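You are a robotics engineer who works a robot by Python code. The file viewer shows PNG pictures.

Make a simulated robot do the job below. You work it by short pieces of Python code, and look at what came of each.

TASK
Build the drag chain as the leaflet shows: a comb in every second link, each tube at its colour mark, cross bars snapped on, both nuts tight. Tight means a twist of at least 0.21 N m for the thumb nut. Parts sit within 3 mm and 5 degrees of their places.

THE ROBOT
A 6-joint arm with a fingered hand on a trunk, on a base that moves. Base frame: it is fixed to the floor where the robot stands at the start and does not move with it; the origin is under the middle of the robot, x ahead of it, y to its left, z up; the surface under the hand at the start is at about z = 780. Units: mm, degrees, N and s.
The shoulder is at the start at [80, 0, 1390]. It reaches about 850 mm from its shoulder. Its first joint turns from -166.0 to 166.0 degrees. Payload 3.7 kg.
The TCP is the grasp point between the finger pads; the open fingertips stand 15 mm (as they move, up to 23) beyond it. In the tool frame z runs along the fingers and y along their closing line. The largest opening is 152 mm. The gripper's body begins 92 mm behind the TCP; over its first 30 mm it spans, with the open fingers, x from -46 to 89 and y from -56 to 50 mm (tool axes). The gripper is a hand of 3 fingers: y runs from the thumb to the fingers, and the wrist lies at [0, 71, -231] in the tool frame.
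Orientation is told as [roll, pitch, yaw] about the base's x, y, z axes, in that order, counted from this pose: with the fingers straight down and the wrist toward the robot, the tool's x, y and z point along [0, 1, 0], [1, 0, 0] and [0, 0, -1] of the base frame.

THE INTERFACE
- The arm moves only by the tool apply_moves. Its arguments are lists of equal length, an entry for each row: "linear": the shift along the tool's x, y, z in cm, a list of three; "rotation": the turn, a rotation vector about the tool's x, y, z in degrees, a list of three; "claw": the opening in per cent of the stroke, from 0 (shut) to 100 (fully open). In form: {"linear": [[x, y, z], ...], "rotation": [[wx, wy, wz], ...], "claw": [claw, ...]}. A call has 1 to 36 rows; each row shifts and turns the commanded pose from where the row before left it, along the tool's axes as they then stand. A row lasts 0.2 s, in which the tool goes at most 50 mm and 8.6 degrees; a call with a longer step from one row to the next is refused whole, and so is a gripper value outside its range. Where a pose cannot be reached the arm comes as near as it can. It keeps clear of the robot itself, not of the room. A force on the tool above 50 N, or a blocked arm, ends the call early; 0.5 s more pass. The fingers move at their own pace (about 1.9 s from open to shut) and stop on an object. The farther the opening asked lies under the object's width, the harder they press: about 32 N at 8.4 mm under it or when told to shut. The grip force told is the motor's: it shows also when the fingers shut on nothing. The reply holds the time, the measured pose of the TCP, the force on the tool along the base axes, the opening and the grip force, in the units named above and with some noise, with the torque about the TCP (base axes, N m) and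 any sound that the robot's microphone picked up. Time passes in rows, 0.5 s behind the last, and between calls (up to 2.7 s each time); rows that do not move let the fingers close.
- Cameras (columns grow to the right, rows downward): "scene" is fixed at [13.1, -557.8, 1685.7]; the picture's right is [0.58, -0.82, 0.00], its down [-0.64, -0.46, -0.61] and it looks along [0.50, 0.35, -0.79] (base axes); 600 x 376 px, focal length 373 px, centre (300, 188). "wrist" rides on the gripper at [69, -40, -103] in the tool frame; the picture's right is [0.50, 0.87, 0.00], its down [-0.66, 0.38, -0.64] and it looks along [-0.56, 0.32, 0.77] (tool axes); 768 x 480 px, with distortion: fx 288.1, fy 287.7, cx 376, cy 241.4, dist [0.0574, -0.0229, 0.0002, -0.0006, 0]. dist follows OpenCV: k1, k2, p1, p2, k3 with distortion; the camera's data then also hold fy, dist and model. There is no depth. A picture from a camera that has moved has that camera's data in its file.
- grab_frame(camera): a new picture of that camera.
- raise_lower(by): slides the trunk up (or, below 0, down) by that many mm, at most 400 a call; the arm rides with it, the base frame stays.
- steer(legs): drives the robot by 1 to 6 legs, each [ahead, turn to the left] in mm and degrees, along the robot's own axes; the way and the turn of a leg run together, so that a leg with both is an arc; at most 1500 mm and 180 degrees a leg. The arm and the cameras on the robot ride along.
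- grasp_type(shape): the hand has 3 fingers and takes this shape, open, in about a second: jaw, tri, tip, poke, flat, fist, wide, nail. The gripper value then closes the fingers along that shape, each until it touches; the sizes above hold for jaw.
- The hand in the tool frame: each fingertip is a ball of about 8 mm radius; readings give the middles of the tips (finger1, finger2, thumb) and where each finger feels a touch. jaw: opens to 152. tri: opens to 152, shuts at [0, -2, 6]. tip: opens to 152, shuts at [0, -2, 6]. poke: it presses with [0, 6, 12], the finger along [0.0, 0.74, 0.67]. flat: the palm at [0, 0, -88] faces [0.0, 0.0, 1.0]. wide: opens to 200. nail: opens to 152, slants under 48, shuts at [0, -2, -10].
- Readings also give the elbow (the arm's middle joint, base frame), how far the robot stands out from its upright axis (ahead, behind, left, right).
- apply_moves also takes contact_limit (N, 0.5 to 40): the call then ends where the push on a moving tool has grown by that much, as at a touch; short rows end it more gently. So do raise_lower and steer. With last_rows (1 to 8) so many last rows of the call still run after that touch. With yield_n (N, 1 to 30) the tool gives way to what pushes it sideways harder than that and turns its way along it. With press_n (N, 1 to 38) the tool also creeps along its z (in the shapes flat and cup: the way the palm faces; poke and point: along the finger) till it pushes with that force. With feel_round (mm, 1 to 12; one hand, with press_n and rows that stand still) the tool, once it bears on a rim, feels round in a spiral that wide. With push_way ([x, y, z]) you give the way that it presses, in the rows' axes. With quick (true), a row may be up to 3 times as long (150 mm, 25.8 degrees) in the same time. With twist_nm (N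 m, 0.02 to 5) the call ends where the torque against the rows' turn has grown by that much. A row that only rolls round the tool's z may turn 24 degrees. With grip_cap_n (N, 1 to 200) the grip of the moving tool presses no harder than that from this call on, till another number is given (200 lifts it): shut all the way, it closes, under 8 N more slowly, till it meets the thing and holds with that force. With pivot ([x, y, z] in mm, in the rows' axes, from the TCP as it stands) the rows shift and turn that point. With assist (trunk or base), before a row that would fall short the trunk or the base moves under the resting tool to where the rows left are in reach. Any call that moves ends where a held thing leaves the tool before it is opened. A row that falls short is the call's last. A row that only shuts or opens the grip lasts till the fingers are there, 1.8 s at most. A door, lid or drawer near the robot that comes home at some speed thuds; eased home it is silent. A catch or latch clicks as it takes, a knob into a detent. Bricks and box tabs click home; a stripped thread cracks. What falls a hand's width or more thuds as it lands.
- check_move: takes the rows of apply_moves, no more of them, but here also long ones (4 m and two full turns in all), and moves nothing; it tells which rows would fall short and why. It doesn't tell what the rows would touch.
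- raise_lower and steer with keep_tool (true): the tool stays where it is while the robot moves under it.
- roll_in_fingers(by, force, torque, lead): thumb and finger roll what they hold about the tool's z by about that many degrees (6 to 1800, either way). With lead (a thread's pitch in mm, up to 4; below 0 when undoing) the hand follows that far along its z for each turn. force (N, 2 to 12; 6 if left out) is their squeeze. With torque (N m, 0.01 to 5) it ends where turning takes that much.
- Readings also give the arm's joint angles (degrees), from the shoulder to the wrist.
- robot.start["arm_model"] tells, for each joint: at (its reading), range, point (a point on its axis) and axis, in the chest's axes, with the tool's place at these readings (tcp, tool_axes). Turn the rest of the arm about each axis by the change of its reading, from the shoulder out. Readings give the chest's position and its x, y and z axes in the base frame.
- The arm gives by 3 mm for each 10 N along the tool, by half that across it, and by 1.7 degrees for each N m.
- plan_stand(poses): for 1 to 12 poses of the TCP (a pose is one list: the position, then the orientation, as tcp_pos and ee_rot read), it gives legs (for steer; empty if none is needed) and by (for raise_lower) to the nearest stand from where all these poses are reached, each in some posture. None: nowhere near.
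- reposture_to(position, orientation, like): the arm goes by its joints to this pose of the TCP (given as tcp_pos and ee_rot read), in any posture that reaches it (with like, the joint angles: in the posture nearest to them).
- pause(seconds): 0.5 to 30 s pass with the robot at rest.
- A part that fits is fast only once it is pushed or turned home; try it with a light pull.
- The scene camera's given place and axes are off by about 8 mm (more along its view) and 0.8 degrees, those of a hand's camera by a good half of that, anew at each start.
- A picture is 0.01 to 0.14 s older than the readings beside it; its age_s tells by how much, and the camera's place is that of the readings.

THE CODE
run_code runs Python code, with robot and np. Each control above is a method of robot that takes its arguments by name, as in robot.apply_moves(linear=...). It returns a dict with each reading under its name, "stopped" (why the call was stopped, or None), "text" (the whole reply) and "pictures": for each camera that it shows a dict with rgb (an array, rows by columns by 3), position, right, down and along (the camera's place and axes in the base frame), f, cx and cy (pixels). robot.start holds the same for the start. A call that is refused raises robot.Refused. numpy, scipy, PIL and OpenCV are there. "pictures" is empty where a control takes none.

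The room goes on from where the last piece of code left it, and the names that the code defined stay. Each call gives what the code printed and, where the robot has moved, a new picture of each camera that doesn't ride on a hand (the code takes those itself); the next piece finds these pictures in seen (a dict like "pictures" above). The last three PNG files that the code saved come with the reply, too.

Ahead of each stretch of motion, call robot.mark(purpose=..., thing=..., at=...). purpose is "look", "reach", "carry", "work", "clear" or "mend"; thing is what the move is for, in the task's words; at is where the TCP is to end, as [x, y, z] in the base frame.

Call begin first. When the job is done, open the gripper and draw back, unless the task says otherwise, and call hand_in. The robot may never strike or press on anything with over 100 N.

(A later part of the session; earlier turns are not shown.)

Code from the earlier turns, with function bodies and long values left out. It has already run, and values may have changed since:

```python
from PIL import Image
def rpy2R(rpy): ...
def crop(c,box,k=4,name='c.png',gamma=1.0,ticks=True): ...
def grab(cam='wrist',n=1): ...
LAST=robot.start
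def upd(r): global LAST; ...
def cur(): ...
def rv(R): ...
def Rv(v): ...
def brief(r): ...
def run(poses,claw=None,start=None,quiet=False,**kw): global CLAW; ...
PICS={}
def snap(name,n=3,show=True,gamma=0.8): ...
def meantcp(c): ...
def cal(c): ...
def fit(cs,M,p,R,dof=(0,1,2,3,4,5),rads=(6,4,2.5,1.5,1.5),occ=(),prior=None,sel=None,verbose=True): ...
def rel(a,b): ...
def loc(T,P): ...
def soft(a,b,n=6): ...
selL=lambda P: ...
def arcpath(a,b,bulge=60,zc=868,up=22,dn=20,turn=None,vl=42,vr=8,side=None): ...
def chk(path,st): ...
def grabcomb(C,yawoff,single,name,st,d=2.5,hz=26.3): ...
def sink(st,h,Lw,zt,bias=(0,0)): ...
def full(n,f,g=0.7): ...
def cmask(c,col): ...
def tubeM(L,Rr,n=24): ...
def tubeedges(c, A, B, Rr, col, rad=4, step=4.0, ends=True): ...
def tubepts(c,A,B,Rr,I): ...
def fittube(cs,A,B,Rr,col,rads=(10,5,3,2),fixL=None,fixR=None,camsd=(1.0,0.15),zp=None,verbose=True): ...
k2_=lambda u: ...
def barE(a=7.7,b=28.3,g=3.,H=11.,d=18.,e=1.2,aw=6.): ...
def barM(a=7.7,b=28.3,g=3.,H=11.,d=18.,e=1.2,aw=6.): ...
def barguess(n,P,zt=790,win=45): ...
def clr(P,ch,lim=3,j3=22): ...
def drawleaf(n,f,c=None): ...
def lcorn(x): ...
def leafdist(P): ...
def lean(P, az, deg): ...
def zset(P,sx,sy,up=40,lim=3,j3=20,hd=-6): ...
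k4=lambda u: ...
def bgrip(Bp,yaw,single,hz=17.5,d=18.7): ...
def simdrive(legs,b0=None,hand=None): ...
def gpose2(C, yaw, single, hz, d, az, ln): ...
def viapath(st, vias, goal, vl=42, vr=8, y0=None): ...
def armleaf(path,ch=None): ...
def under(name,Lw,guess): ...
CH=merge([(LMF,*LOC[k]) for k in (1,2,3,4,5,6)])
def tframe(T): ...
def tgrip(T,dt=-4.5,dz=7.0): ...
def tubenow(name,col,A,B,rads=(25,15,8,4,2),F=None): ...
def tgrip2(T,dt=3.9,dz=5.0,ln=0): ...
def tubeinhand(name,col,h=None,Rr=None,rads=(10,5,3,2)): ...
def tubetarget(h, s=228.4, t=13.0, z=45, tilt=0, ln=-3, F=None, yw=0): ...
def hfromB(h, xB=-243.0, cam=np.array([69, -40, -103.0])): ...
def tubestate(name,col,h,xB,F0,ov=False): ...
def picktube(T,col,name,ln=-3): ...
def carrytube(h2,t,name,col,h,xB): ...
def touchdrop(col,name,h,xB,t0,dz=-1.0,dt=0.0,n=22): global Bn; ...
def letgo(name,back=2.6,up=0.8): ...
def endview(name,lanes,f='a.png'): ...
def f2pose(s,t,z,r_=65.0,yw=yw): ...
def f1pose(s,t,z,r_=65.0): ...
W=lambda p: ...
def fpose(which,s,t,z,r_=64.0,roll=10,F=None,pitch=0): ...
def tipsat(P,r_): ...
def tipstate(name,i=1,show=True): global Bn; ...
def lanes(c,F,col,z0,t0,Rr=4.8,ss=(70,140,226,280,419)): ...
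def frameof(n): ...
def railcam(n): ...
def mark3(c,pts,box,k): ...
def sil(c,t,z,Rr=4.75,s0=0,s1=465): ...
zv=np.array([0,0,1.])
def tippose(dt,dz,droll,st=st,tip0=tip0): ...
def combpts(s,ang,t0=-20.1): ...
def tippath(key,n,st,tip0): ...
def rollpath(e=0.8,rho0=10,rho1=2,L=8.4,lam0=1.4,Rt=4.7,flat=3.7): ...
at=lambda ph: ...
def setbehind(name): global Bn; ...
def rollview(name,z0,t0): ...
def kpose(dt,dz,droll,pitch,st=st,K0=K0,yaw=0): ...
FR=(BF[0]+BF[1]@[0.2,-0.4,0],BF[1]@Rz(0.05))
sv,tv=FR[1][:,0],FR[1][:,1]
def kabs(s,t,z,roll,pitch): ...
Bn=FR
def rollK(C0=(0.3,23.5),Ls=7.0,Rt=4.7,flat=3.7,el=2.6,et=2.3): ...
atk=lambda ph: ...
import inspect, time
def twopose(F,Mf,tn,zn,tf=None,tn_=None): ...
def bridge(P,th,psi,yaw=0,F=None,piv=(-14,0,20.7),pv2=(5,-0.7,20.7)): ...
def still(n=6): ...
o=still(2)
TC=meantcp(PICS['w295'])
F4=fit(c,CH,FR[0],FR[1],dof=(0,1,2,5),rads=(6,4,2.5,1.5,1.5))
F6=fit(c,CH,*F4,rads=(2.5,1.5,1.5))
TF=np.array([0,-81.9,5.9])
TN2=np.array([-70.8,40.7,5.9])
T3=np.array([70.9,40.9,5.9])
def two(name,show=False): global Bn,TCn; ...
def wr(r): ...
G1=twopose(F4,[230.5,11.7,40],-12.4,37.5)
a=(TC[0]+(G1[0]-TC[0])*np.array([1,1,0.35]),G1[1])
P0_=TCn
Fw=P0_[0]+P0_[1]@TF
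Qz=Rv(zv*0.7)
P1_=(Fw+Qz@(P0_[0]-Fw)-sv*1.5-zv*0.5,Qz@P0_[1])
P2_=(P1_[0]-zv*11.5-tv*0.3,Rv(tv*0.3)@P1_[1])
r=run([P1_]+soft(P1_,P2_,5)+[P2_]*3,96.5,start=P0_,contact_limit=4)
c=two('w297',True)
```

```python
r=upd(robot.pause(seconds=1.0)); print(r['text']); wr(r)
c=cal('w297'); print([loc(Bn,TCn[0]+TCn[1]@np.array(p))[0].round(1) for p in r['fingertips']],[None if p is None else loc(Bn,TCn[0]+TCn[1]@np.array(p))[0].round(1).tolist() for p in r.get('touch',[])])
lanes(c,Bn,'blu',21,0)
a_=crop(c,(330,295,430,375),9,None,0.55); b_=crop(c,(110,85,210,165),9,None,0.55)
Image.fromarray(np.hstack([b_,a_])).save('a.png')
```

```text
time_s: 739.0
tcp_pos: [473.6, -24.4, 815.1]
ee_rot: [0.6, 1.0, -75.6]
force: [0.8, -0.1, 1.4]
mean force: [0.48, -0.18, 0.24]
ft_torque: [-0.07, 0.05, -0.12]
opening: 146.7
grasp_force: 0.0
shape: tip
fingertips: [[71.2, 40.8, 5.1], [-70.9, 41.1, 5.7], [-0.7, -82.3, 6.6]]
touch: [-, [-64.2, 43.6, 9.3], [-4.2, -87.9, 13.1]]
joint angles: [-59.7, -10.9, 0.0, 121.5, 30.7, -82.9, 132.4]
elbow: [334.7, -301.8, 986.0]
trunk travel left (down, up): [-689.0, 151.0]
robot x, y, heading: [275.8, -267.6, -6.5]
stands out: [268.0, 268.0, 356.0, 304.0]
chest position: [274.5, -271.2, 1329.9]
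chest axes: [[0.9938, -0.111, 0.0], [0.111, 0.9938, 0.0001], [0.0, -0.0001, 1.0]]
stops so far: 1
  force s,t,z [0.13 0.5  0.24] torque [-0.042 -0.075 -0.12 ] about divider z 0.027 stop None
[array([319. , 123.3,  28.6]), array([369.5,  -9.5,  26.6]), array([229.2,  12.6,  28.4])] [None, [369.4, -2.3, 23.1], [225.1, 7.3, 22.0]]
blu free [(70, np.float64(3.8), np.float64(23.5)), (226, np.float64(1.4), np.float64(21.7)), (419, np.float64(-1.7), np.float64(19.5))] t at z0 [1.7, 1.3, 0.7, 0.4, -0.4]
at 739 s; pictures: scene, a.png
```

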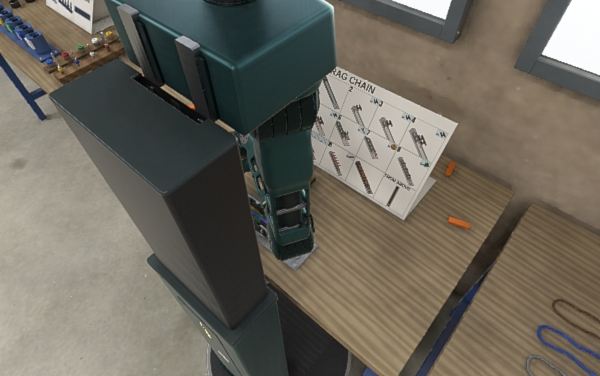

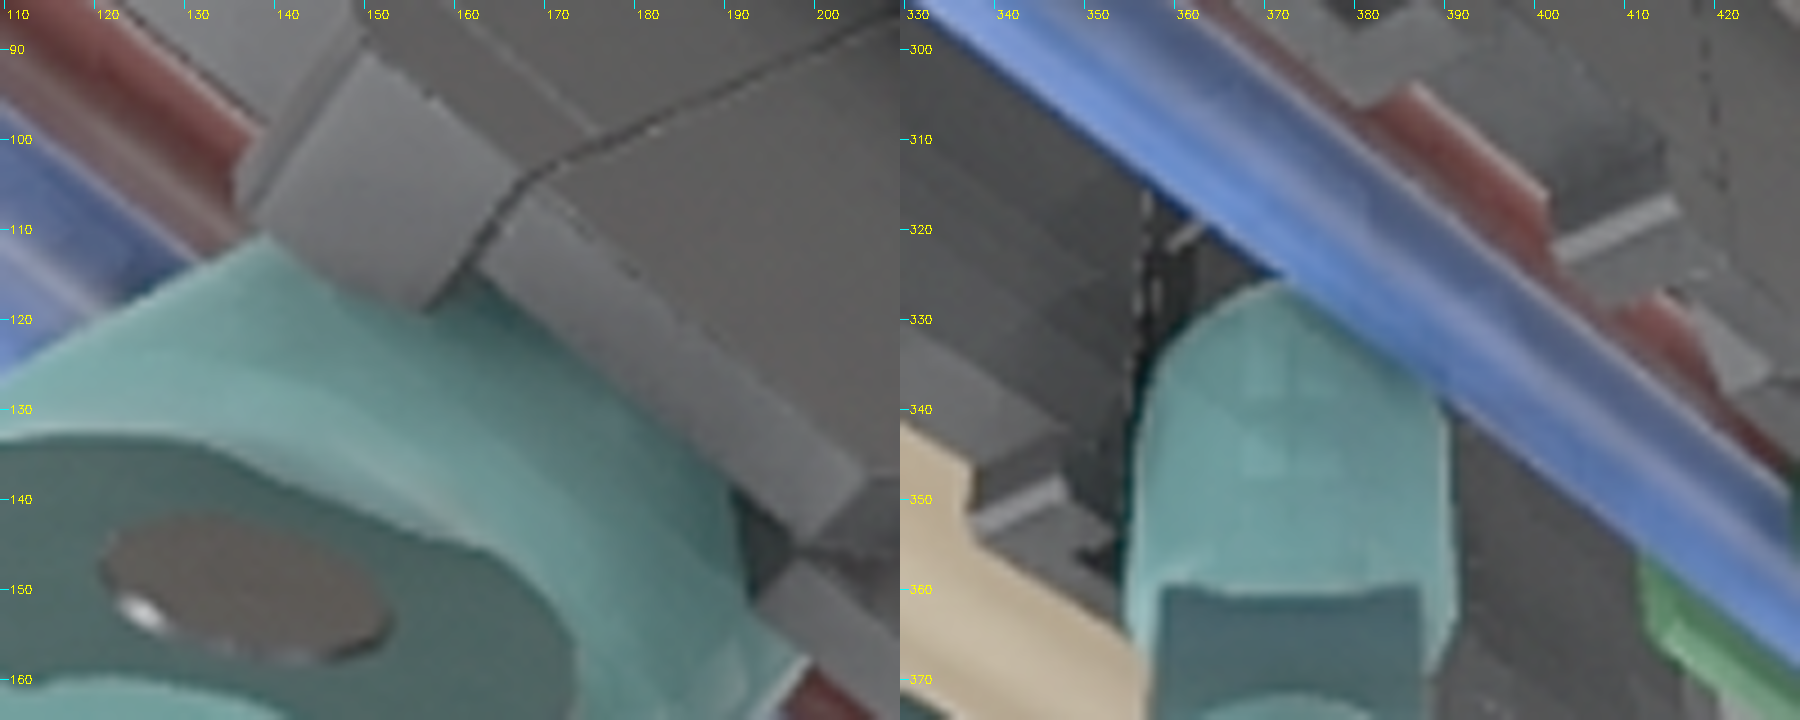

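```python
def tch(r,F=None):
    T_=(np.array(r['tcp_pos']),rpy2R(r['ee_rot'])); F=F or Bn
    print('  tips',[loc(F,T_[0]+T_[1]@np.array(p))[0].round(1).tolist() for p in (r['fingertips'][2],r['fingertips'][1])],'touch rel',[None if (r.get('touch') is None or r['touch'][i] is None) else (F[1].T@T_[1]@(np.array(r['touch'][i])-r['fingertips'][i])).round(1).tolist() for i in (2,1)],'tool',r['fingertips'][2],r['fingertips'][1])
P0_=TCn; P1_=(P0_[0]-zv*3.0-tv*0.4,P0_[1])
r=run(soft(P0_,P1_,3)+[P1_]*3,96.5,start=P0_,contact_limit=5,quiet=True); brief(r); wr(r); tch(r)
```

```text
time_s: 740.3 | tcp_pos: [473.4, -23.8, 813.4] | ee_rot: [0.5, 1.2, -75.8] | force: [0.3, -1.1, 2.0] | ft_torque: [0.09, 0.07, -0.31] | opening: 147.1 | grasp_force: 0.1 | joint angles: [-59.7, -11.0, 0.0, 121.0, 30.7, -82.1, 132.4] {'mean force': [0.33, -0.55, 2.25], 'touch': [None, [-64.2, 43.0, 6.0], [-5.0, -86.9, 8.9]], "joints allow a turn about the tool's z of": [30.0, -50.0], 'stops so far': 1}
  force s,t,z [0.51 0.39 2.25] torque [-0.079  0.082 -0.31 ] about divider z -0.213 stop None
  tips [[228.5, 12.4, 27.3], [368.5, -11.0, 25.1]] touch rel [[-2.9, -5.6, -2.2], [-0.5, 6.9, -0.3]] tool [-0.7, -82.3, 6.6] [-70.9, 41.1, 5.7]
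at 740 s; pictures: scene
```

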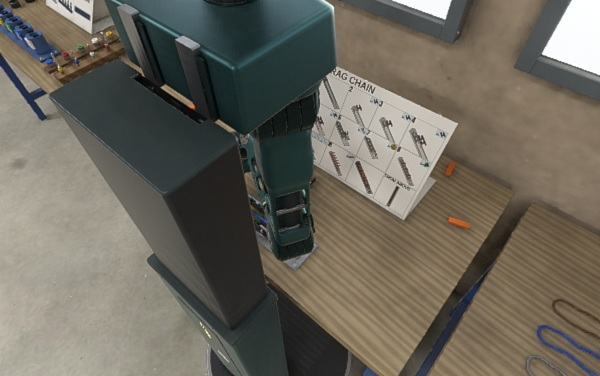

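```python
P0_=cur(); Nw_=P0_[0]+P0_[1]@TN2; Qz=Rv(zv*0.55); P1_=(Nw_+Qz@(P0_[0]-Nw_),Qz@P0_[1])
ths=3.9*np.sin(np.linspace(0,np.pi/2,9)[1:])**2
path=[P1_,P1_]+[bridge(P1_,th,0) for th in ths]; path+=[path[-1]]*2
r=run(path,96.5,start=P0_,quiet=True); brief(r); wr(r); tch(r)
c=two('w298',True)
```

```text
time_s: 742.9 | tcp_pos: [472.3, -22.0, 835.1] | ee_rot: [-0.9, -2.9, -75.6] | force: [1.9, -0.8, -0.6] | ft_torque: [0.09, -0.1, -0.51] | opening: 147.1 | grasp_force: 0.0 | joint angles: [-62.2, -7.2, 0.0, 123.3, 27.4, -89.9, 138.2] {'mean force': [1.5, -0.17, -0.31], 'touch': [None, [-63.7, 42.8, 8.2], [-5.4, -87.5, 9.7]], "joints allow a turn about the tool's z of": [30.0, -40.0], 'stops so far': 1}
  force s,t,z [ 0.01  1.51 -0.31] torque [ 0.09  0.1  -0.51] about divider z -0.052 stop None
  tips [[227.5, 10.9, 43.2], [366.9, -11.3, 51.1]] touch rel [[-3.1, -6.2, -3.3], [-0.3, 6.7, -2.2]] tool [-0.7, -82.3, 6.6] [-70.1, 40.9, 6.0]
frame [ 0.2 -0.5 -0.6] [ 0.    0.   -0.17] F,N [[226.8, 12.8, 42.9], [366.3, -10.3, 50.0]]
  [[71.2, 40.8, 5.1], [-70.1, 40.9, 6.0], [-0.7, -82.3, 6.6]] touch [None, [365.9, -2.9, 47.7], [223.7, 5.8, 38.9]]
at 743 s; pictures: scene, w298.png
```

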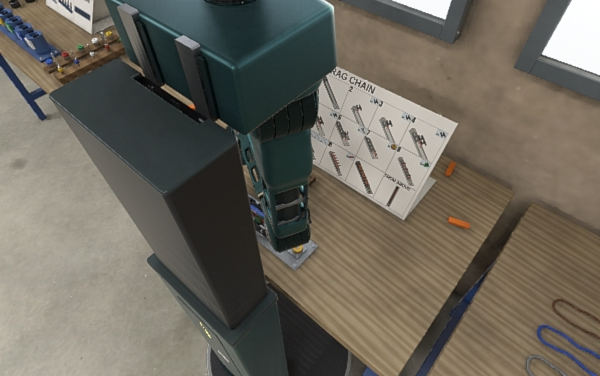

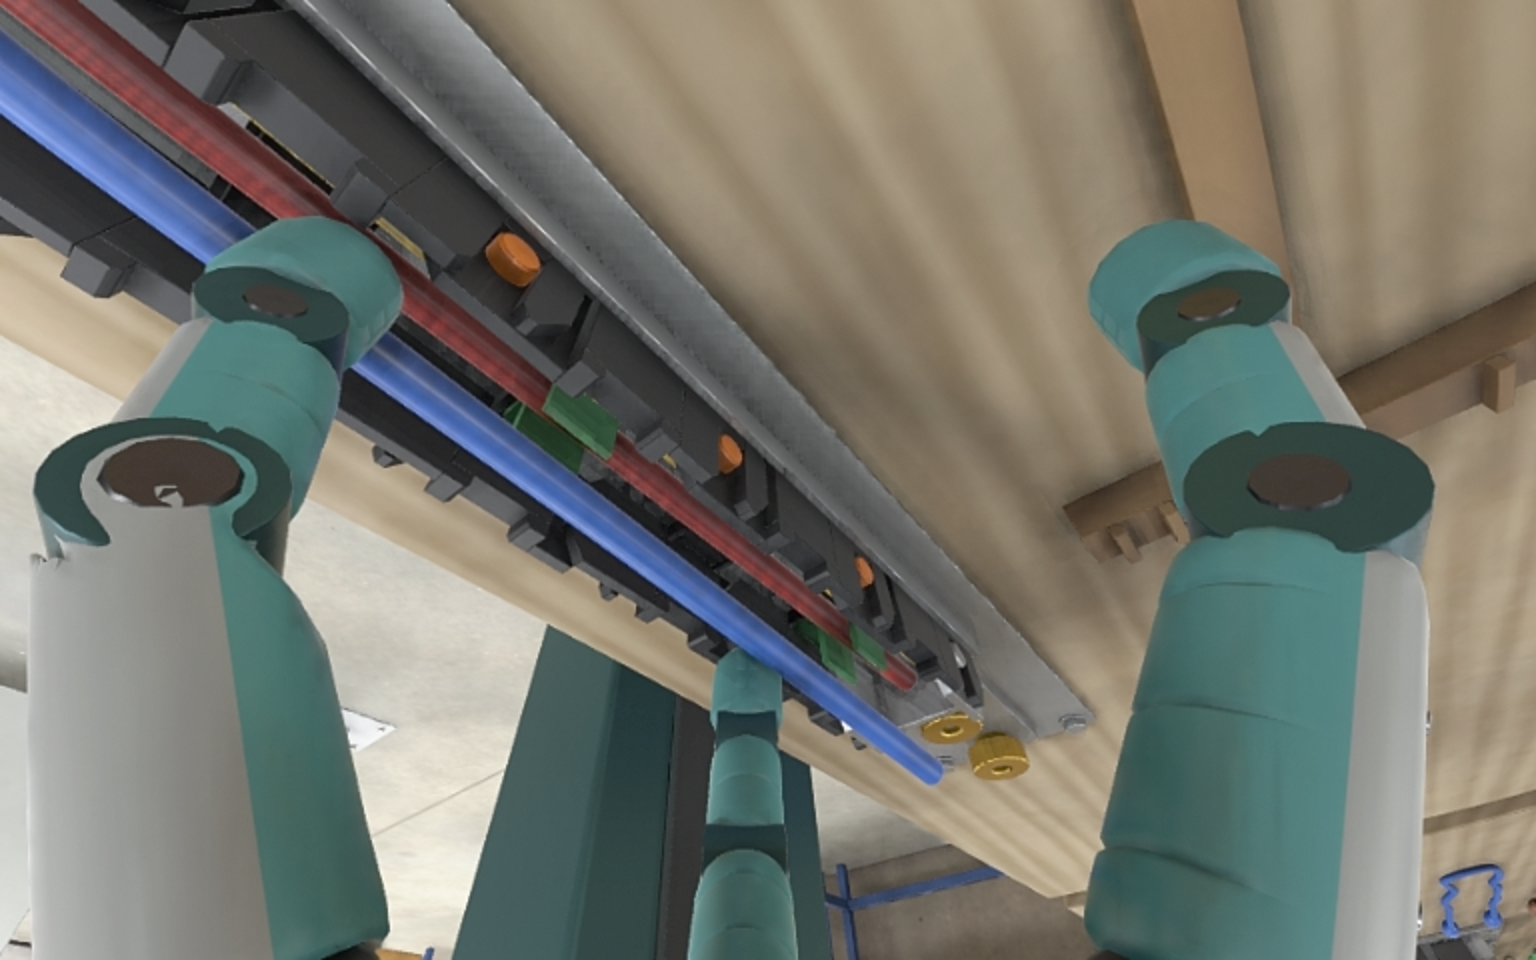

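```python
def blueline(c,F,zf,zn,guess=None,Rr=4.8):
    W=lambda p:F[0]+F[1]@np.array(p,float); zz=lambda s:zf+(zn-zf)*(s-224)/(366-224)
    g=guess or (0,0)
    T=fittube([c],W([-14,g[0],zz(-14)]),W([468,g[1],zz(468)]),Rr,'blu',rads=(8,4,2),fixL=484,fixR=Rr,camsd=(0.01,0.01),verbose=True); A,B=loc(F,T[0])[0],loc(F,T[1])[0]
    cp_=loc(F,c['position'])[0]; n=np.cross(A-cp_,B-cp_)
    print(' free',A.round(1),B.round(1),'| t at given z',[(s,round(zz(s),1),round(float(cp_[1]-(n[0]*(s-cp_[0])+n[2]*(zz(s)-cp_[2]))/n[1]),1)) for s in (5,140,224,280,366,467)])
    return A,B
blueline(c,Bn,37.4,46.4)
c7=cal('w297'); T7=meantcp(PICS['w297']); B7=fit(c7,CH,Bn[0],Bn[1],dof=(0,1,2,5),rads=(3,2,1.5,1.5),verbose=False); blueline(c7,B7,21.1,21.1)
for p in ([5,0,21.1],[224,0,21.1],[366,0,21.1],[467,0,21.1]):
    h=loc(T7,B7[0]+B7[1]@np.array(p))[0]; print(p,loc(Bn,TCn[0]+TCn[1]@h)[0].round(1))
```

```text
blu [472.3 310.  807. ] [ 418.7 -170.2  836. ] R 4.8 L 484.0 yaw -96.37 n [(114, 0, 5)] rms 0.4
 free [-26.7   4.2  25.3] [456.4   3.8  54.3] | t at given z [(5, 23.5, 1.0), (140, 32.1, 1.3), (224, 37.4, 1.5), (280, 40.9, 1.6), (366, 46.4, 1.7), (467, 52.8, 2.0)]
blu [470.  296.1 805.5] [ 413.1 -184.5  800.7] R 4.81 L 484.0 yaw -96.75 n [(116, 0, 5)] rms 0.72
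 free [-12.2   4.8  24.4] [471.7  -1.8  19.5] | t at given z [(5, 21.1, 1.9), (140, 21.1, 1.2), (224, 21.1, 0.8), (280, 21.1, 0.5), (366, 21.1, 0.1), (467, 21.1, -0.4)]
[5, 0, 21.1] [ 3.5 -0.3 19.1]
[224, 0, 21.1] [222.   -0.6  34.5]
[366, 0, 21.1] [363.6  -0.8  44.5]
[467, 0, 21.1] [464.4  -0.9  51.6]
at 743 s; pictures: none, as the robot has not moved
```

```python
P0_=cur()
path=[bridge(P0_,a_,b_) for a_,b_ in ((0.3,0),(0.7,-0.2),(1.0,-0.6),(1.15,-1.2),(1.15,-1.7),(1.1,-1.95))]
P1_=path[-1]; P2_=(P1_[0],Rv(zv*-0.4)@P1_[1]); path+=[P2_]*4
r=run(path,96.5,start=P0_,quiet=True); brief(r); wr(r); tch(r)
c=two('w299',True)
for p in ([5,0,21.1],[140,0,21.1],[224,0,21.1],[280,0,21.1],[366,0,21.1],[467,0,21.1]):
    h=loc(T7,B7[0]+B7[1]@np.array(p))[0]; print(p,loc(Bn,TCn[0]+TCn[1]@h)[0].round(1))
blueline(c,Bn,39.6,51.8,guess=(0,-15))
```

```text
time_s: 745.2 | tcp_pos: [462.6, -21.4, 842.0] | ee_rot: [-1.0, -3.6, -77.7] | force: [1.8, -0.8, 0.7] | ft_torque: [0.08, -0.08, -0.52] | opening: 146.6 | grasp_force: 0.1 | joint angles: [-64.9, -7.4, 0.0, 125.1, 24.9, -90.2, 142.9] {'mean force': [1.7, -0.16, 0.22], 'touch': [None, [-64.4, 42.7, 7.4], [-5.1, -87.5, 8.8]], "joints allow a turn about the tool's z of": [20.0, -40.0], 'stops so far': 1}
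  force s,t,z [-0.02  1.71  0.22] torque [ 0.071  0.088 -0.52 ] about divider z -0.0 stop None
  tips [[226.4, 5.6, 48.5], [365.3, -22.0, 59.5]] touch rel [[-3.2, -7.2, -2.4], [-0.2, 5.6, -2.8]] tool [0.7, -82.0, 6.6] [-69.8, 41.3, 4.6]
frame [ 0.1 -0.6 -0.7] [ 0.    0.   -0.21] F,N [[227.0, 5.3, 48.6], [365.5, -22.7, 57.6]]
  [[71.2, 40.8, 5.1], [-69.8, 41.3, 4.6], [0.7, -82.0, 6.6]] touch [None, [365.4, -16.0, 56.1], [223.5, -1.4, 45.4]]
[5, 0, 21.1] [ 3.8  0.1 21.7]
[140, 0, 21.1] [138.2  -4.8  33. ]
[224, 0, 21.1] [221.9  -7.9  40.1]
[280, 0, 21.1] [277.6  -9.9  44.8]
[366, 0, 21.1] [363.3 -13.1  52. ]
[467, 0, 21.1] [463.8 -16.8  60.5]
blu [476.1 301.9 812. ] [ 399.  -174.8  843.3] R 4.8 L 484.0 yaw -99.19 n [(114, 0, 5)] rms 0.32
 free [-19.1   8.9  30.4] [463.3 -14.9  61.7] | t at given z [(5, 20.8, -2.0), (140, 32.4, -6.2), (224, 39.6, -8.8), (280, 44.4, -10.6), (366, 51.8, -13.2), (467, 60.5, -16.4)]
at 745 s; pictures: scene, w299.png
```

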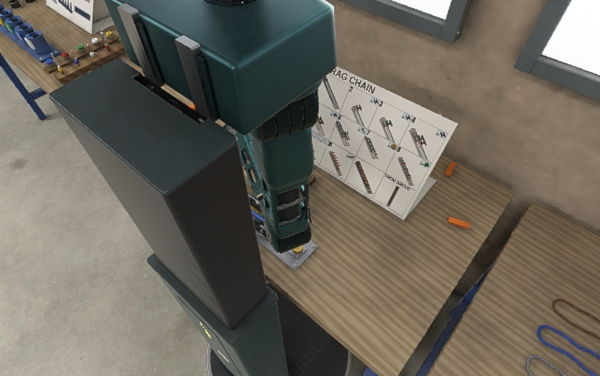

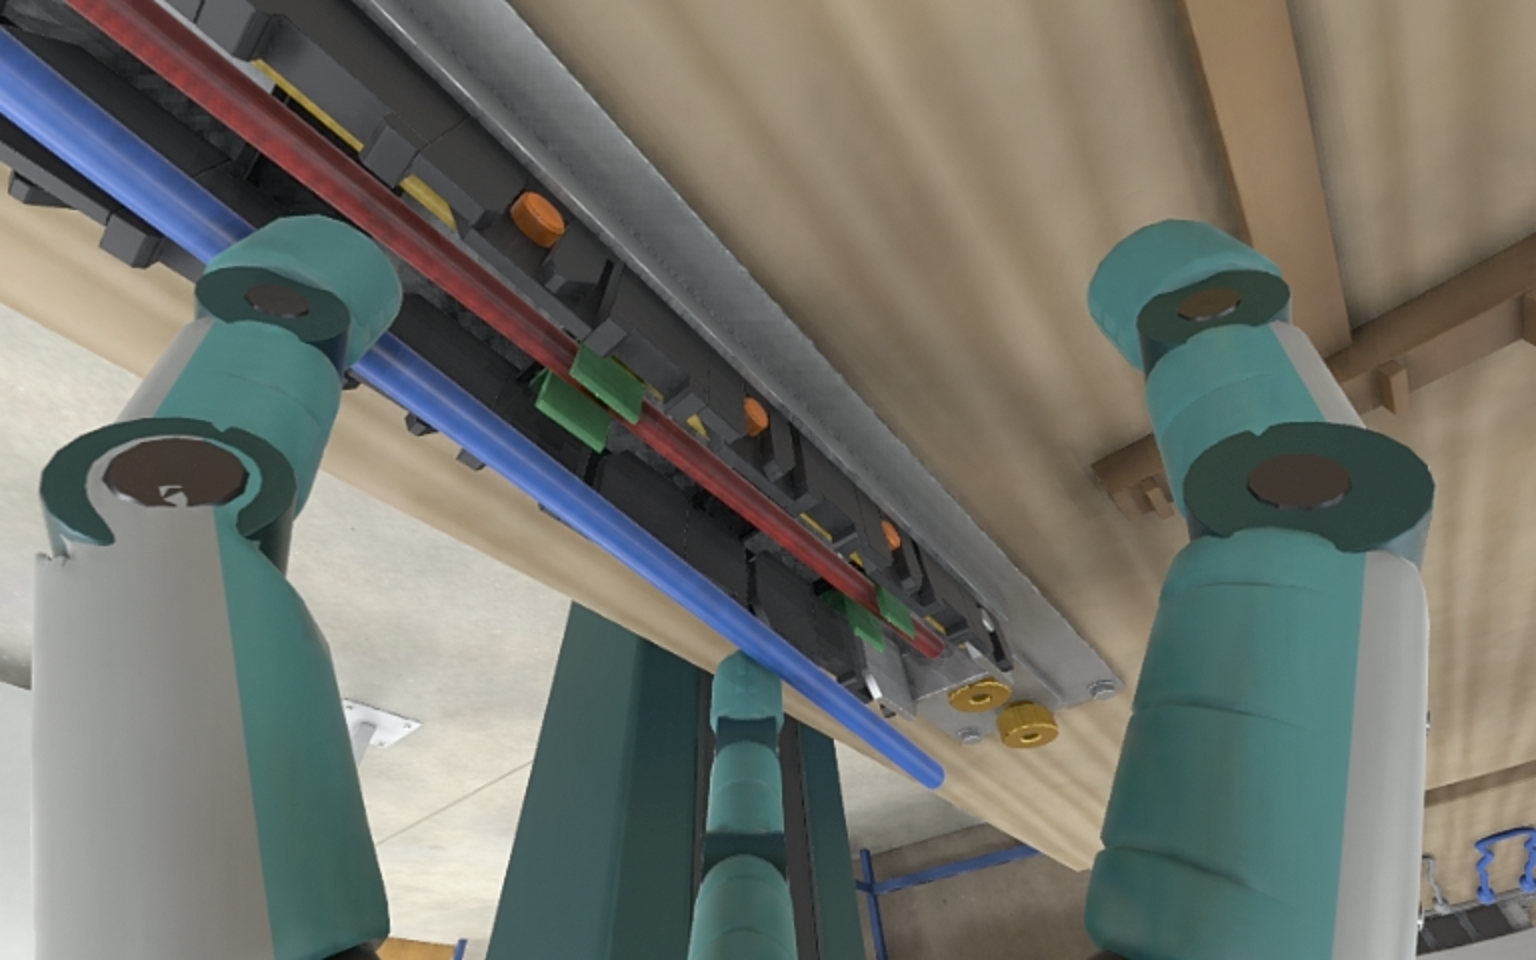

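```python
P0_=cur(); P1_=bridge(P0_,-0.25,0); path=[P1_]
for f_ in (0.15,0.4,0.65,0.88,1.0):
    p_=bridge(P1_,-2.15*f_,0,piv=(130,0,31.6)); path.append((p_[0],Rv(zv*-0.45*f_)@p_[1]))
path+=[path[-1]]*3
r=run(path,96.5,start=P0_,quiet=True); brief(r); wr(r); tch(r)
c=two('w300',True)
for p in ([5,0,21.1],[140,0,21.1],[224,0,21.1],[280,0,21.1],[366,0,21.1],[467,0,21.1]):
    h=loc(T7,B7[0]+B7[1]@np.array(p))[0]; q=loc(Bn,TCn[0]+TCn[1]@h)[0]; print(p,q.round(1))
    if p[0]==224: zf=q[2]
    if p[0]==366: zn=q[2]
blueline(c,Bn,zf,zn,guess=(0,-15))
```

```text
time_s: 747.4 | tcp_pos: [462.8, -22.4, 834.3] | ee_rot: [-0.4, -1.4, -77.9] | force: [0.9, 0.3, -0.2] | ft_torque: [0.02, -0.02, -0.28] | opening: 147.5 | grasp_force: 0.0 | joint angles: [-64.0, -9.6, 0.0, 124.8, 26.2, -86.2, 140.8] {'mean force': [1.07, 0.13, 0.22], 'touch': [None, [-63.4, 43.0, 7.8], [-4.8, -88.3, 11.7]], "joints allow a turn about the tool's z of": [20.0, -50.0], 'stops so far': 1}
  force s,t,z [-0.24  1.05  0.22] torque [ 0.018  0.022 -0.28 ] about divider z 0.048 stop None
  tips [[226.7, 6.1, 44.9], [365.4, -21.3, 47.9]] touch rel [[-3.9, -6.9, -6.0], [0.4, 6.4, -1.5]] tool [0.5, -82.3, 5.8] [-69.3, 40.6, 6.3]
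frame [-0.3  0.  -0.2] [ 0.    0.   -0.19] F,N [[227.2, 5.1, 43.5], [365.9, -23.4, 46.8]]
  [[71.2, 40.8, 5.1], [-69.3, 40.6, 6.3], [0.5, -82.3, 5.8]] touch [None, [365.8, -15.7, 44.9], [222.8, -1.5, 37.5]]
[5, 0, 21.1] [ 3.1  0.8 25.8]
[140, 0, 21.1] [137.8  -4.7  31.6]
[224, 0, 21.1] [221.7  -8.1  35.2]
[280, 0, 21.1] [277.6 -10.3  37.6]
[366, 0, 21.1] [363.4 -13.8  41.3]
[467, 0, 21.1] [464.3 -17.9  45.6]
blu [476.5 309.3 816.3] [ 403.  -168.8  831.1] R 4.8 L 484.0 yaw -98.74 n [(113, 0, 5)] rms 0.32
 free [-26.    8.   34.2] [457.3 -12.3  49. ] | t at given z [(5, np.float64(25.8), -1.4), (140, np.float64(31.6), -5.6), (224, np.float64(35.2), -8.3), (280, np.float64(37.6), -10.0), (366, np.float64(41.3), -12.8), (467, np.float64(45.6), -15.9)]
at 748 s; pictures: scene, w300.png
```

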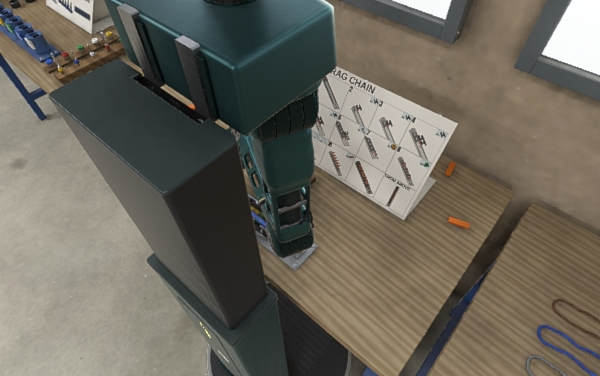

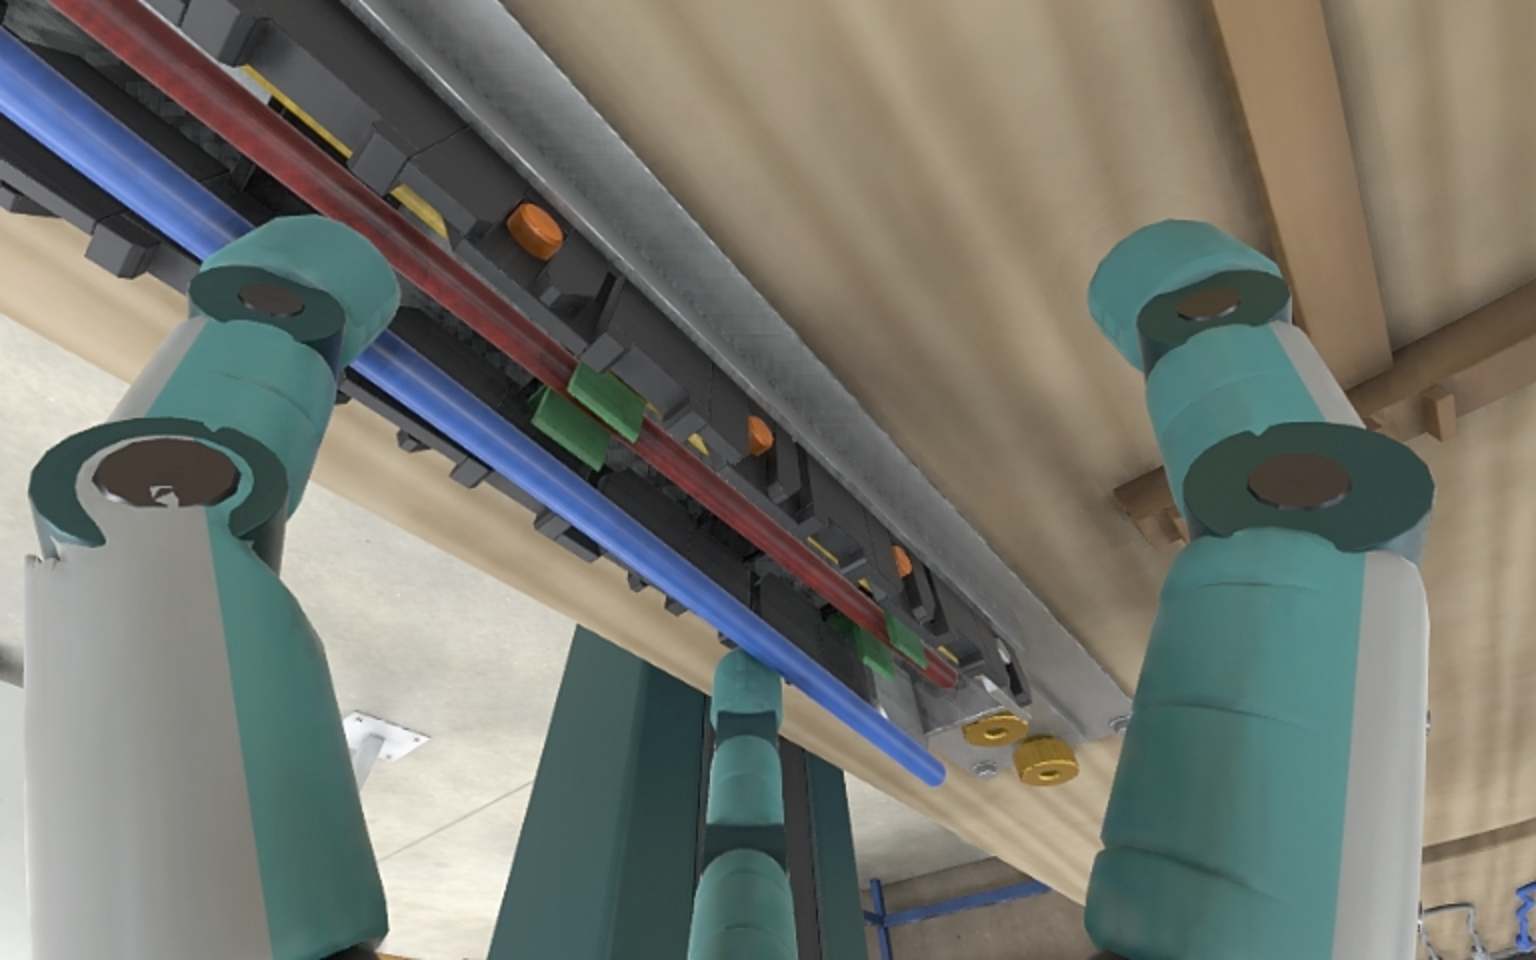

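```python
P0_=cur(); path=[]
for pit,u1,u2 in ((0.5,0.1,0),(1.1,0.35,0),(1.6,0.65,0),(1.8,0.8,0.3),(1.8,0.8,0.8),(1.8,0.8,1.3)):
    p_=bridge(P0_,pit,0,piv=(366,0,45)); p_=(p_[0],Rv(zv*-u1)@p_[1]); Fw=p_[0]+p_[1]@TF; Qz=Rv(zv*-u2); path.append((Fw+Qz@(p_[0]-Fw),Qz@p_[1]))
path+=[path[-1]]*4
r=run(path,96.5,start=P0_,quiet=True); brief(r); wr(r); tch(r)
c=two('w301',True)
```

```text
time_s: 749.6 | tcp_pos: [461.2, -22.7, 831.7] | ee_rot: [-1.2, -3.0, -79.5] | force: [-0.1, 0.0, -0.1] | ft_torque: [0.02, -0.01, 0.02] | opening: 147.3 | grasp_force: 0.0 | joint angles: [-65.1, -8.8, 0.0, 124.0, 24.5, -86.8, 143.5] {'mean force': [0.41, 0.24, 0.02], 'touch': [None, None, [-7.7, -84.8, 8.2]], "joints allow a turn about the tool's z of": [20.0, -50.0], 'stops so far': 1}
  force s,t,z [-0.28  0.38  0.02] torque [0.008 0.021 0.02 ] about divider z 0.145 stop None
  tips [[228.5, 6.0, 39.9], [364.8, -27.0, 47.1]] touch rel [[-1.1, -8.5, -2.7], None] tool [0.1, -81.1, 5.5] [-71.0, 40.1, 6.1]
frame [ 0.4  0.3 -0.3] [ 0.    0.   -0.28] F,N [[227.4, 5.4, 39.0], [365.1, -26.7, 46.9]]
  [[71.2, 40.8, 5.1], [-71.0, 40.1, 6.1], [0.1, -81.1, 5.5]] touch [None, None, [227.0, -2.8, 36.7]]
at 750 s; pictures: scene, w301.png
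```

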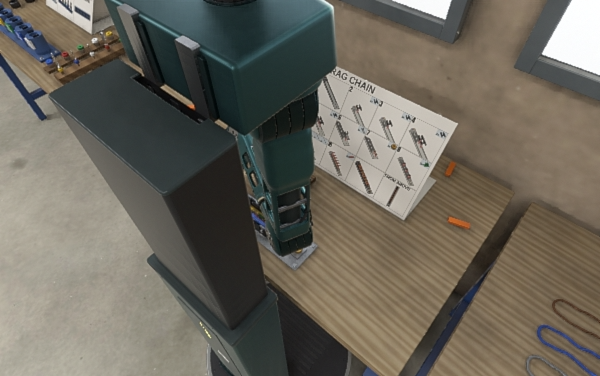

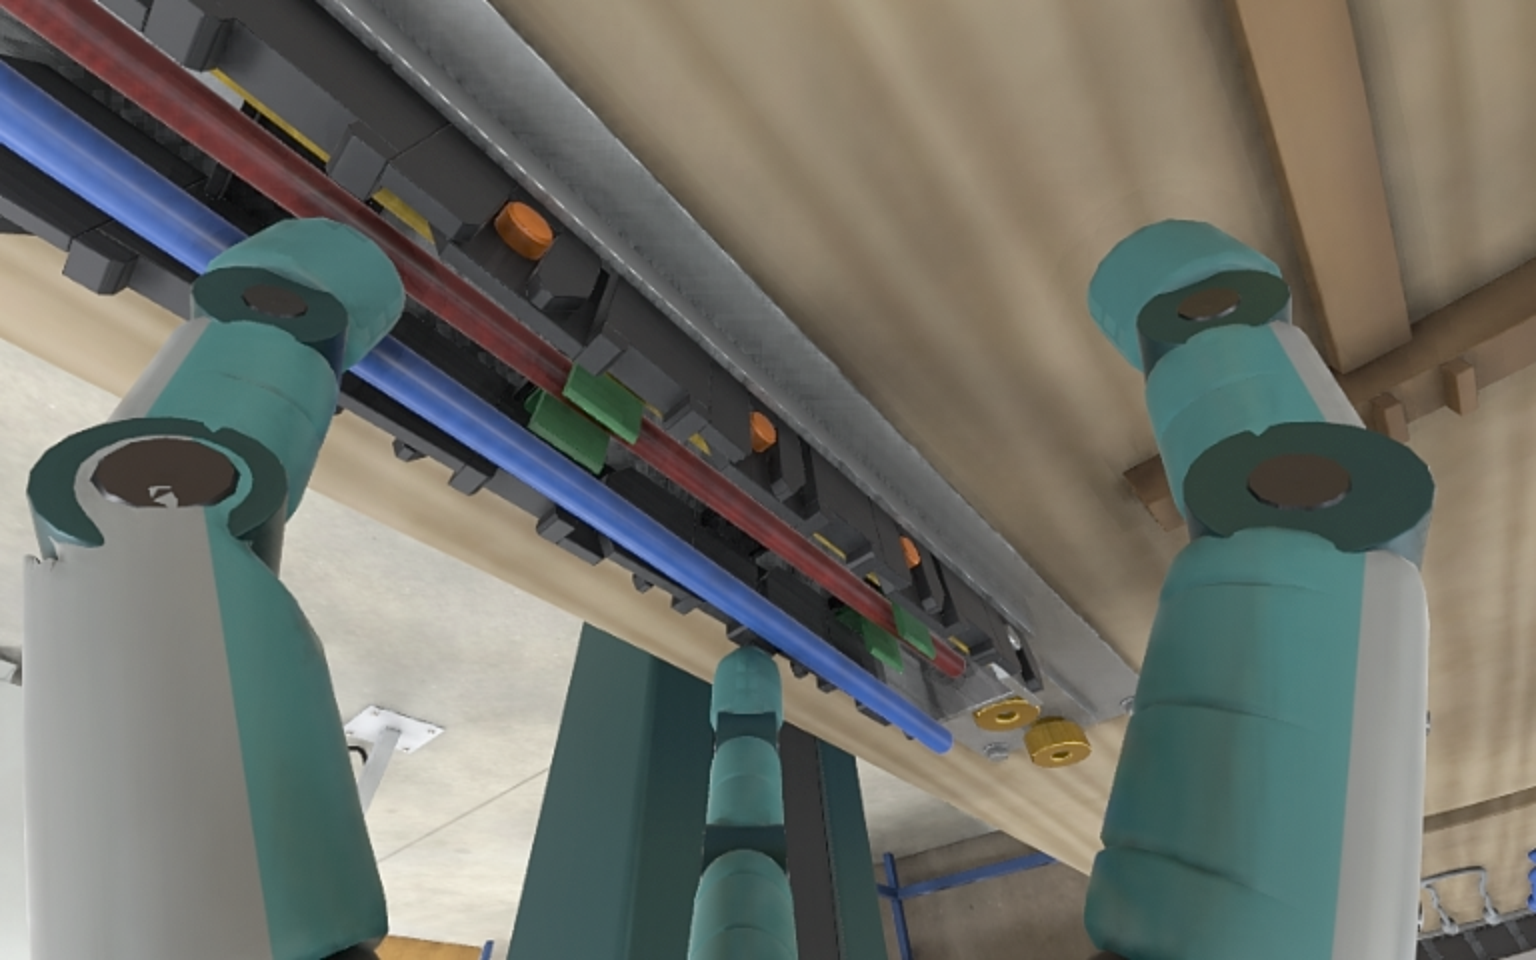

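```python
for zf,zn in ((33.5,36.5),(34.5,37.5),(35.5,38.5)): blueline(c,Bn,zf,zn,guess=(0,-16))
rc=railcam('w301') if False else None
W_=lambda p:Bn[0]+Bn[1]@np.array(p,float)
edge=[W_([s_,-19.6,34.9]) for s_ in np.arange(380,470,4.)]
Image.fromarray(mark3(c,[(edge,(255,255,0))],(400,300,520,400),10)).save('a.png')
sc4=grab('scene',8); crop(sc4,(240,185,300,250),16,'sc.png',0.8);
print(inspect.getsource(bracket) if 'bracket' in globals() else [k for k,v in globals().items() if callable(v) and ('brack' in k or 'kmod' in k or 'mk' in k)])
```

```text
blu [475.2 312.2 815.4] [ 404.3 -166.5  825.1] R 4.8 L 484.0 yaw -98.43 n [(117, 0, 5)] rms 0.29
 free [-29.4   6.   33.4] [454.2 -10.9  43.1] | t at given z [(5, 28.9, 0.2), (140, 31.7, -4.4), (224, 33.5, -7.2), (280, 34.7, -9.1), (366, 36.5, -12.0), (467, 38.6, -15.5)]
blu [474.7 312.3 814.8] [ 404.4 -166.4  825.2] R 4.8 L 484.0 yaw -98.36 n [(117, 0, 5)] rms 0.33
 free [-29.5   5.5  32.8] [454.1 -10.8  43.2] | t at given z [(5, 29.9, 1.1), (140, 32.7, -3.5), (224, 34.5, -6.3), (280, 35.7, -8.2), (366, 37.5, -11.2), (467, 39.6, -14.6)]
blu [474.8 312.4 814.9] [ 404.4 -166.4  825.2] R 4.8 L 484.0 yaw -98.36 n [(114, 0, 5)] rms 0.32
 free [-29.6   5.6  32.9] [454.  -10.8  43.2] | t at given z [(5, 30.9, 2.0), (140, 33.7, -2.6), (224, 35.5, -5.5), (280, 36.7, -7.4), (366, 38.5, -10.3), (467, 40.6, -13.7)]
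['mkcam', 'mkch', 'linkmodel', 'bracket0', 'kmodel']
at 750 s; pictures: a.png, sc.png
```

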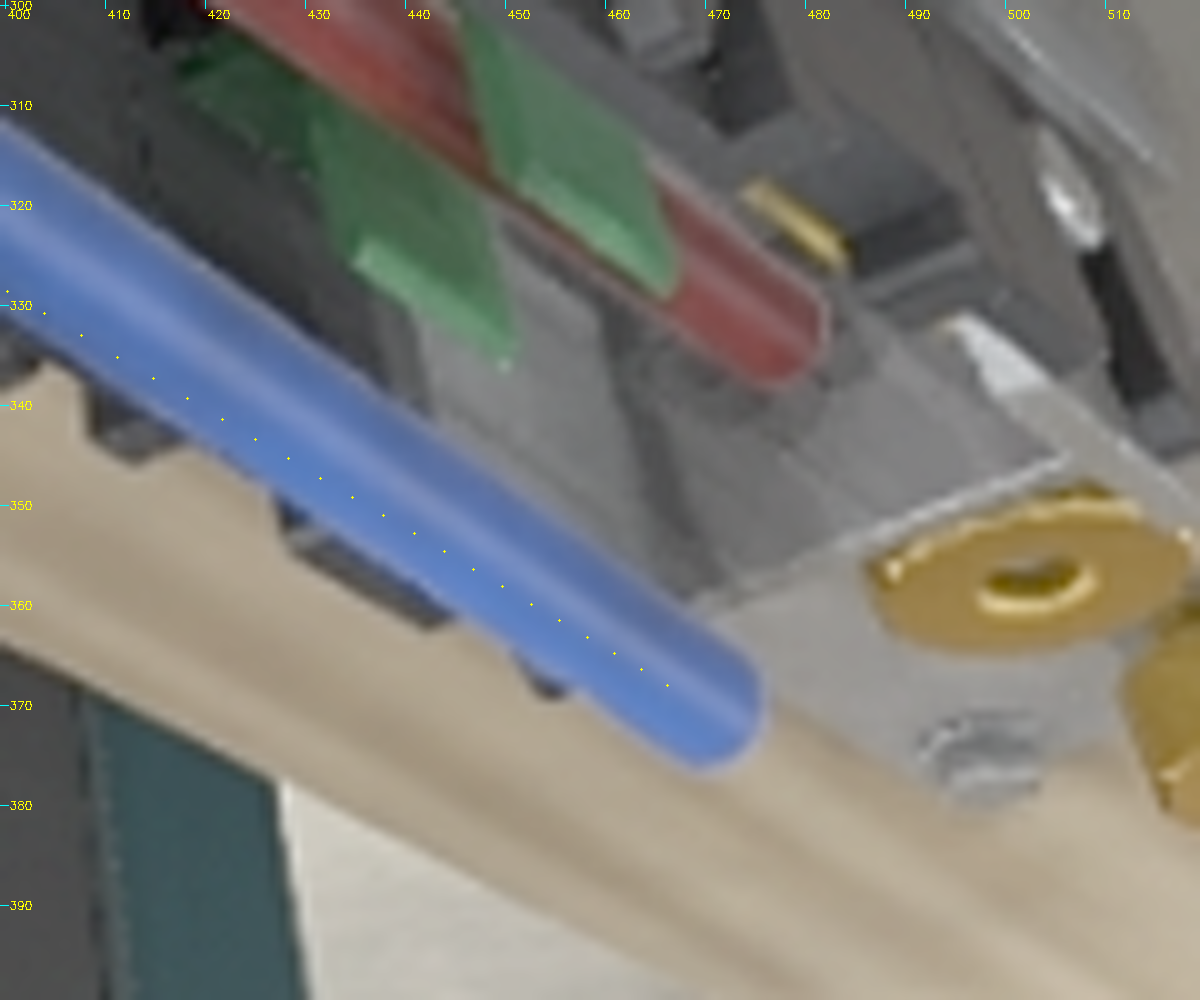

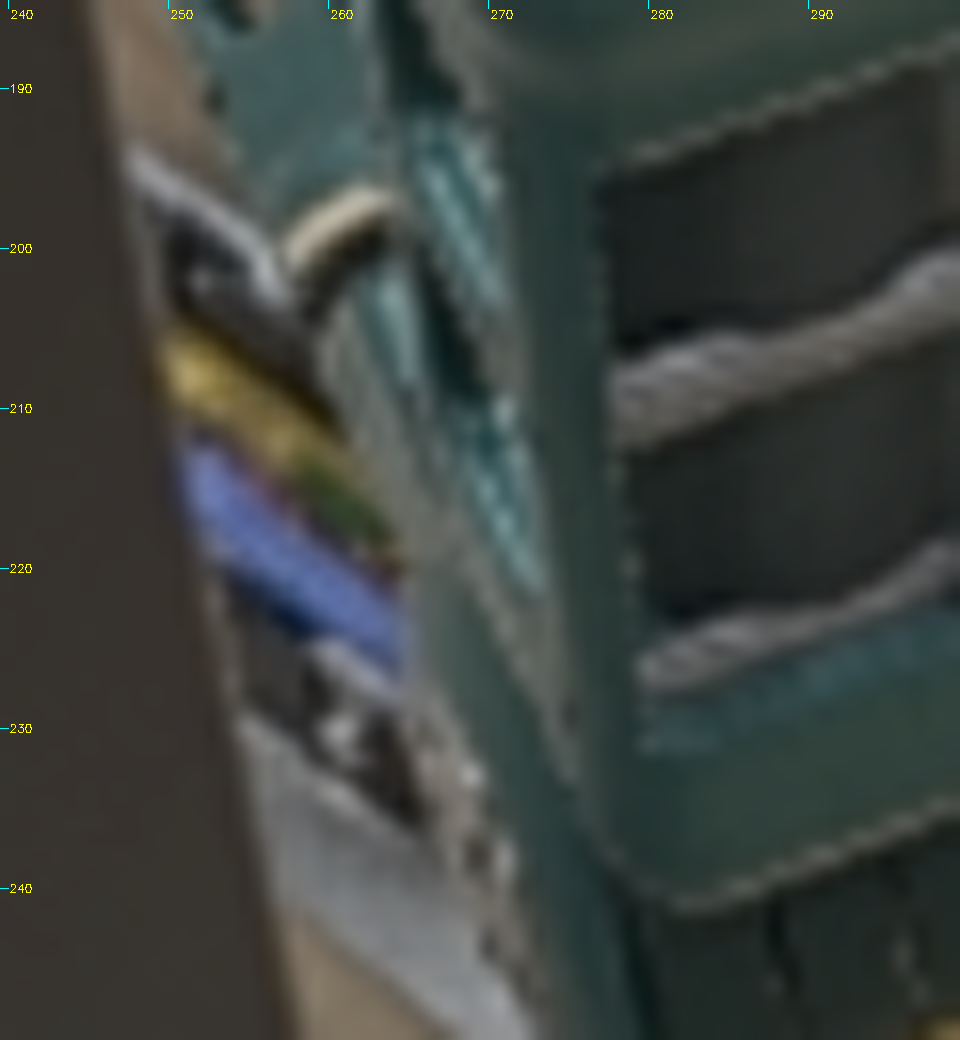

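```python
P0_=cur(); Nw_=P0_[0]+P0_[1]@TN2; path=[]
for dz_,dt_ in ((1,0.1),(2.4,0.3),(3.8,0.6),(5,1.2),(5.7,2.2),(6,3.4),(6,4.5),(6,5.2)):
    Qz=Rv(zv*np.degrees(dt_/138))@Rv(-tv*np.degrees(dz_/138)); path.append((Nw_+zv*0.15*dz_+Qz@(P0_[0]-Nw_),Qz@P0_[1]))
print([loc(Bn,p_[0]+p_[1]@TF)[0].round(1).tolist() for p_ in (P0_,path[-1])],[loc(Bn,p_[0]+p_[1]@T3)[0].round(1).tolist() for p_ in (P0_,path[-1])])
path+=[path[-1]]*4
r=run(path,96.5,start=P0_,quiet=True,contact_limit=6); brief(r); wr(r); tch(r)
c=two('w302',True)
```

```text
[[227.0, 5.7, 39.5], [226.3, 0.5, 34.4]] [[323.7, 109.3, 44.4], [318.8, 107.6, 43.6]]
time_s: 752.4 | tcp_pos: [461.0, -21.0, 830.0] | ee_rot: [-1.5, -5.3, -78.2] | force: [6.2, -2.4, 1.6] | ft_torque: [0.11, 0.03, -0.43] | opening: 147.2 | grasp_force: 0.1 | joint angles: [-66.8, -7.0, 0.0, 122.5, 22.9, -88.8, 144.4] {'mean force': [5.14, -1.34, 1.63], 'touch': [None, None, [-5.8, -83.7, 4.0]], "joints allow a turn about the tool's z of": [20.0, -40.0], 'stops so far': 1}
  force s,t,z [0.78 5.25 1.63] torque [-0.042  0.106 -0.43 ] about divider z 1.144 stop None
  tips [[227.0, 4.0, 35.0], [363.8, -25.8, 47.5]] touch rel [[-0.8, -6.4, 1.4], None] tool [0.1, -81.1, 5.5] [-71.0, 40.1, 6.1]
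frame [-0.1  1.1 -0.3] [ 0.    0.   -0.19] F,N [[226.4, 3.2, 34.0], [364.2, -26.4, 47.2]]
  [[71.2, 40.8, 5.1], [-71.0, 40.1, 6.1], [0.1, -81.1, 5.5]] touch [None, None, [226.3, -2.9, 35.9]]
at 752 s; pictures: scene, w302.png
```

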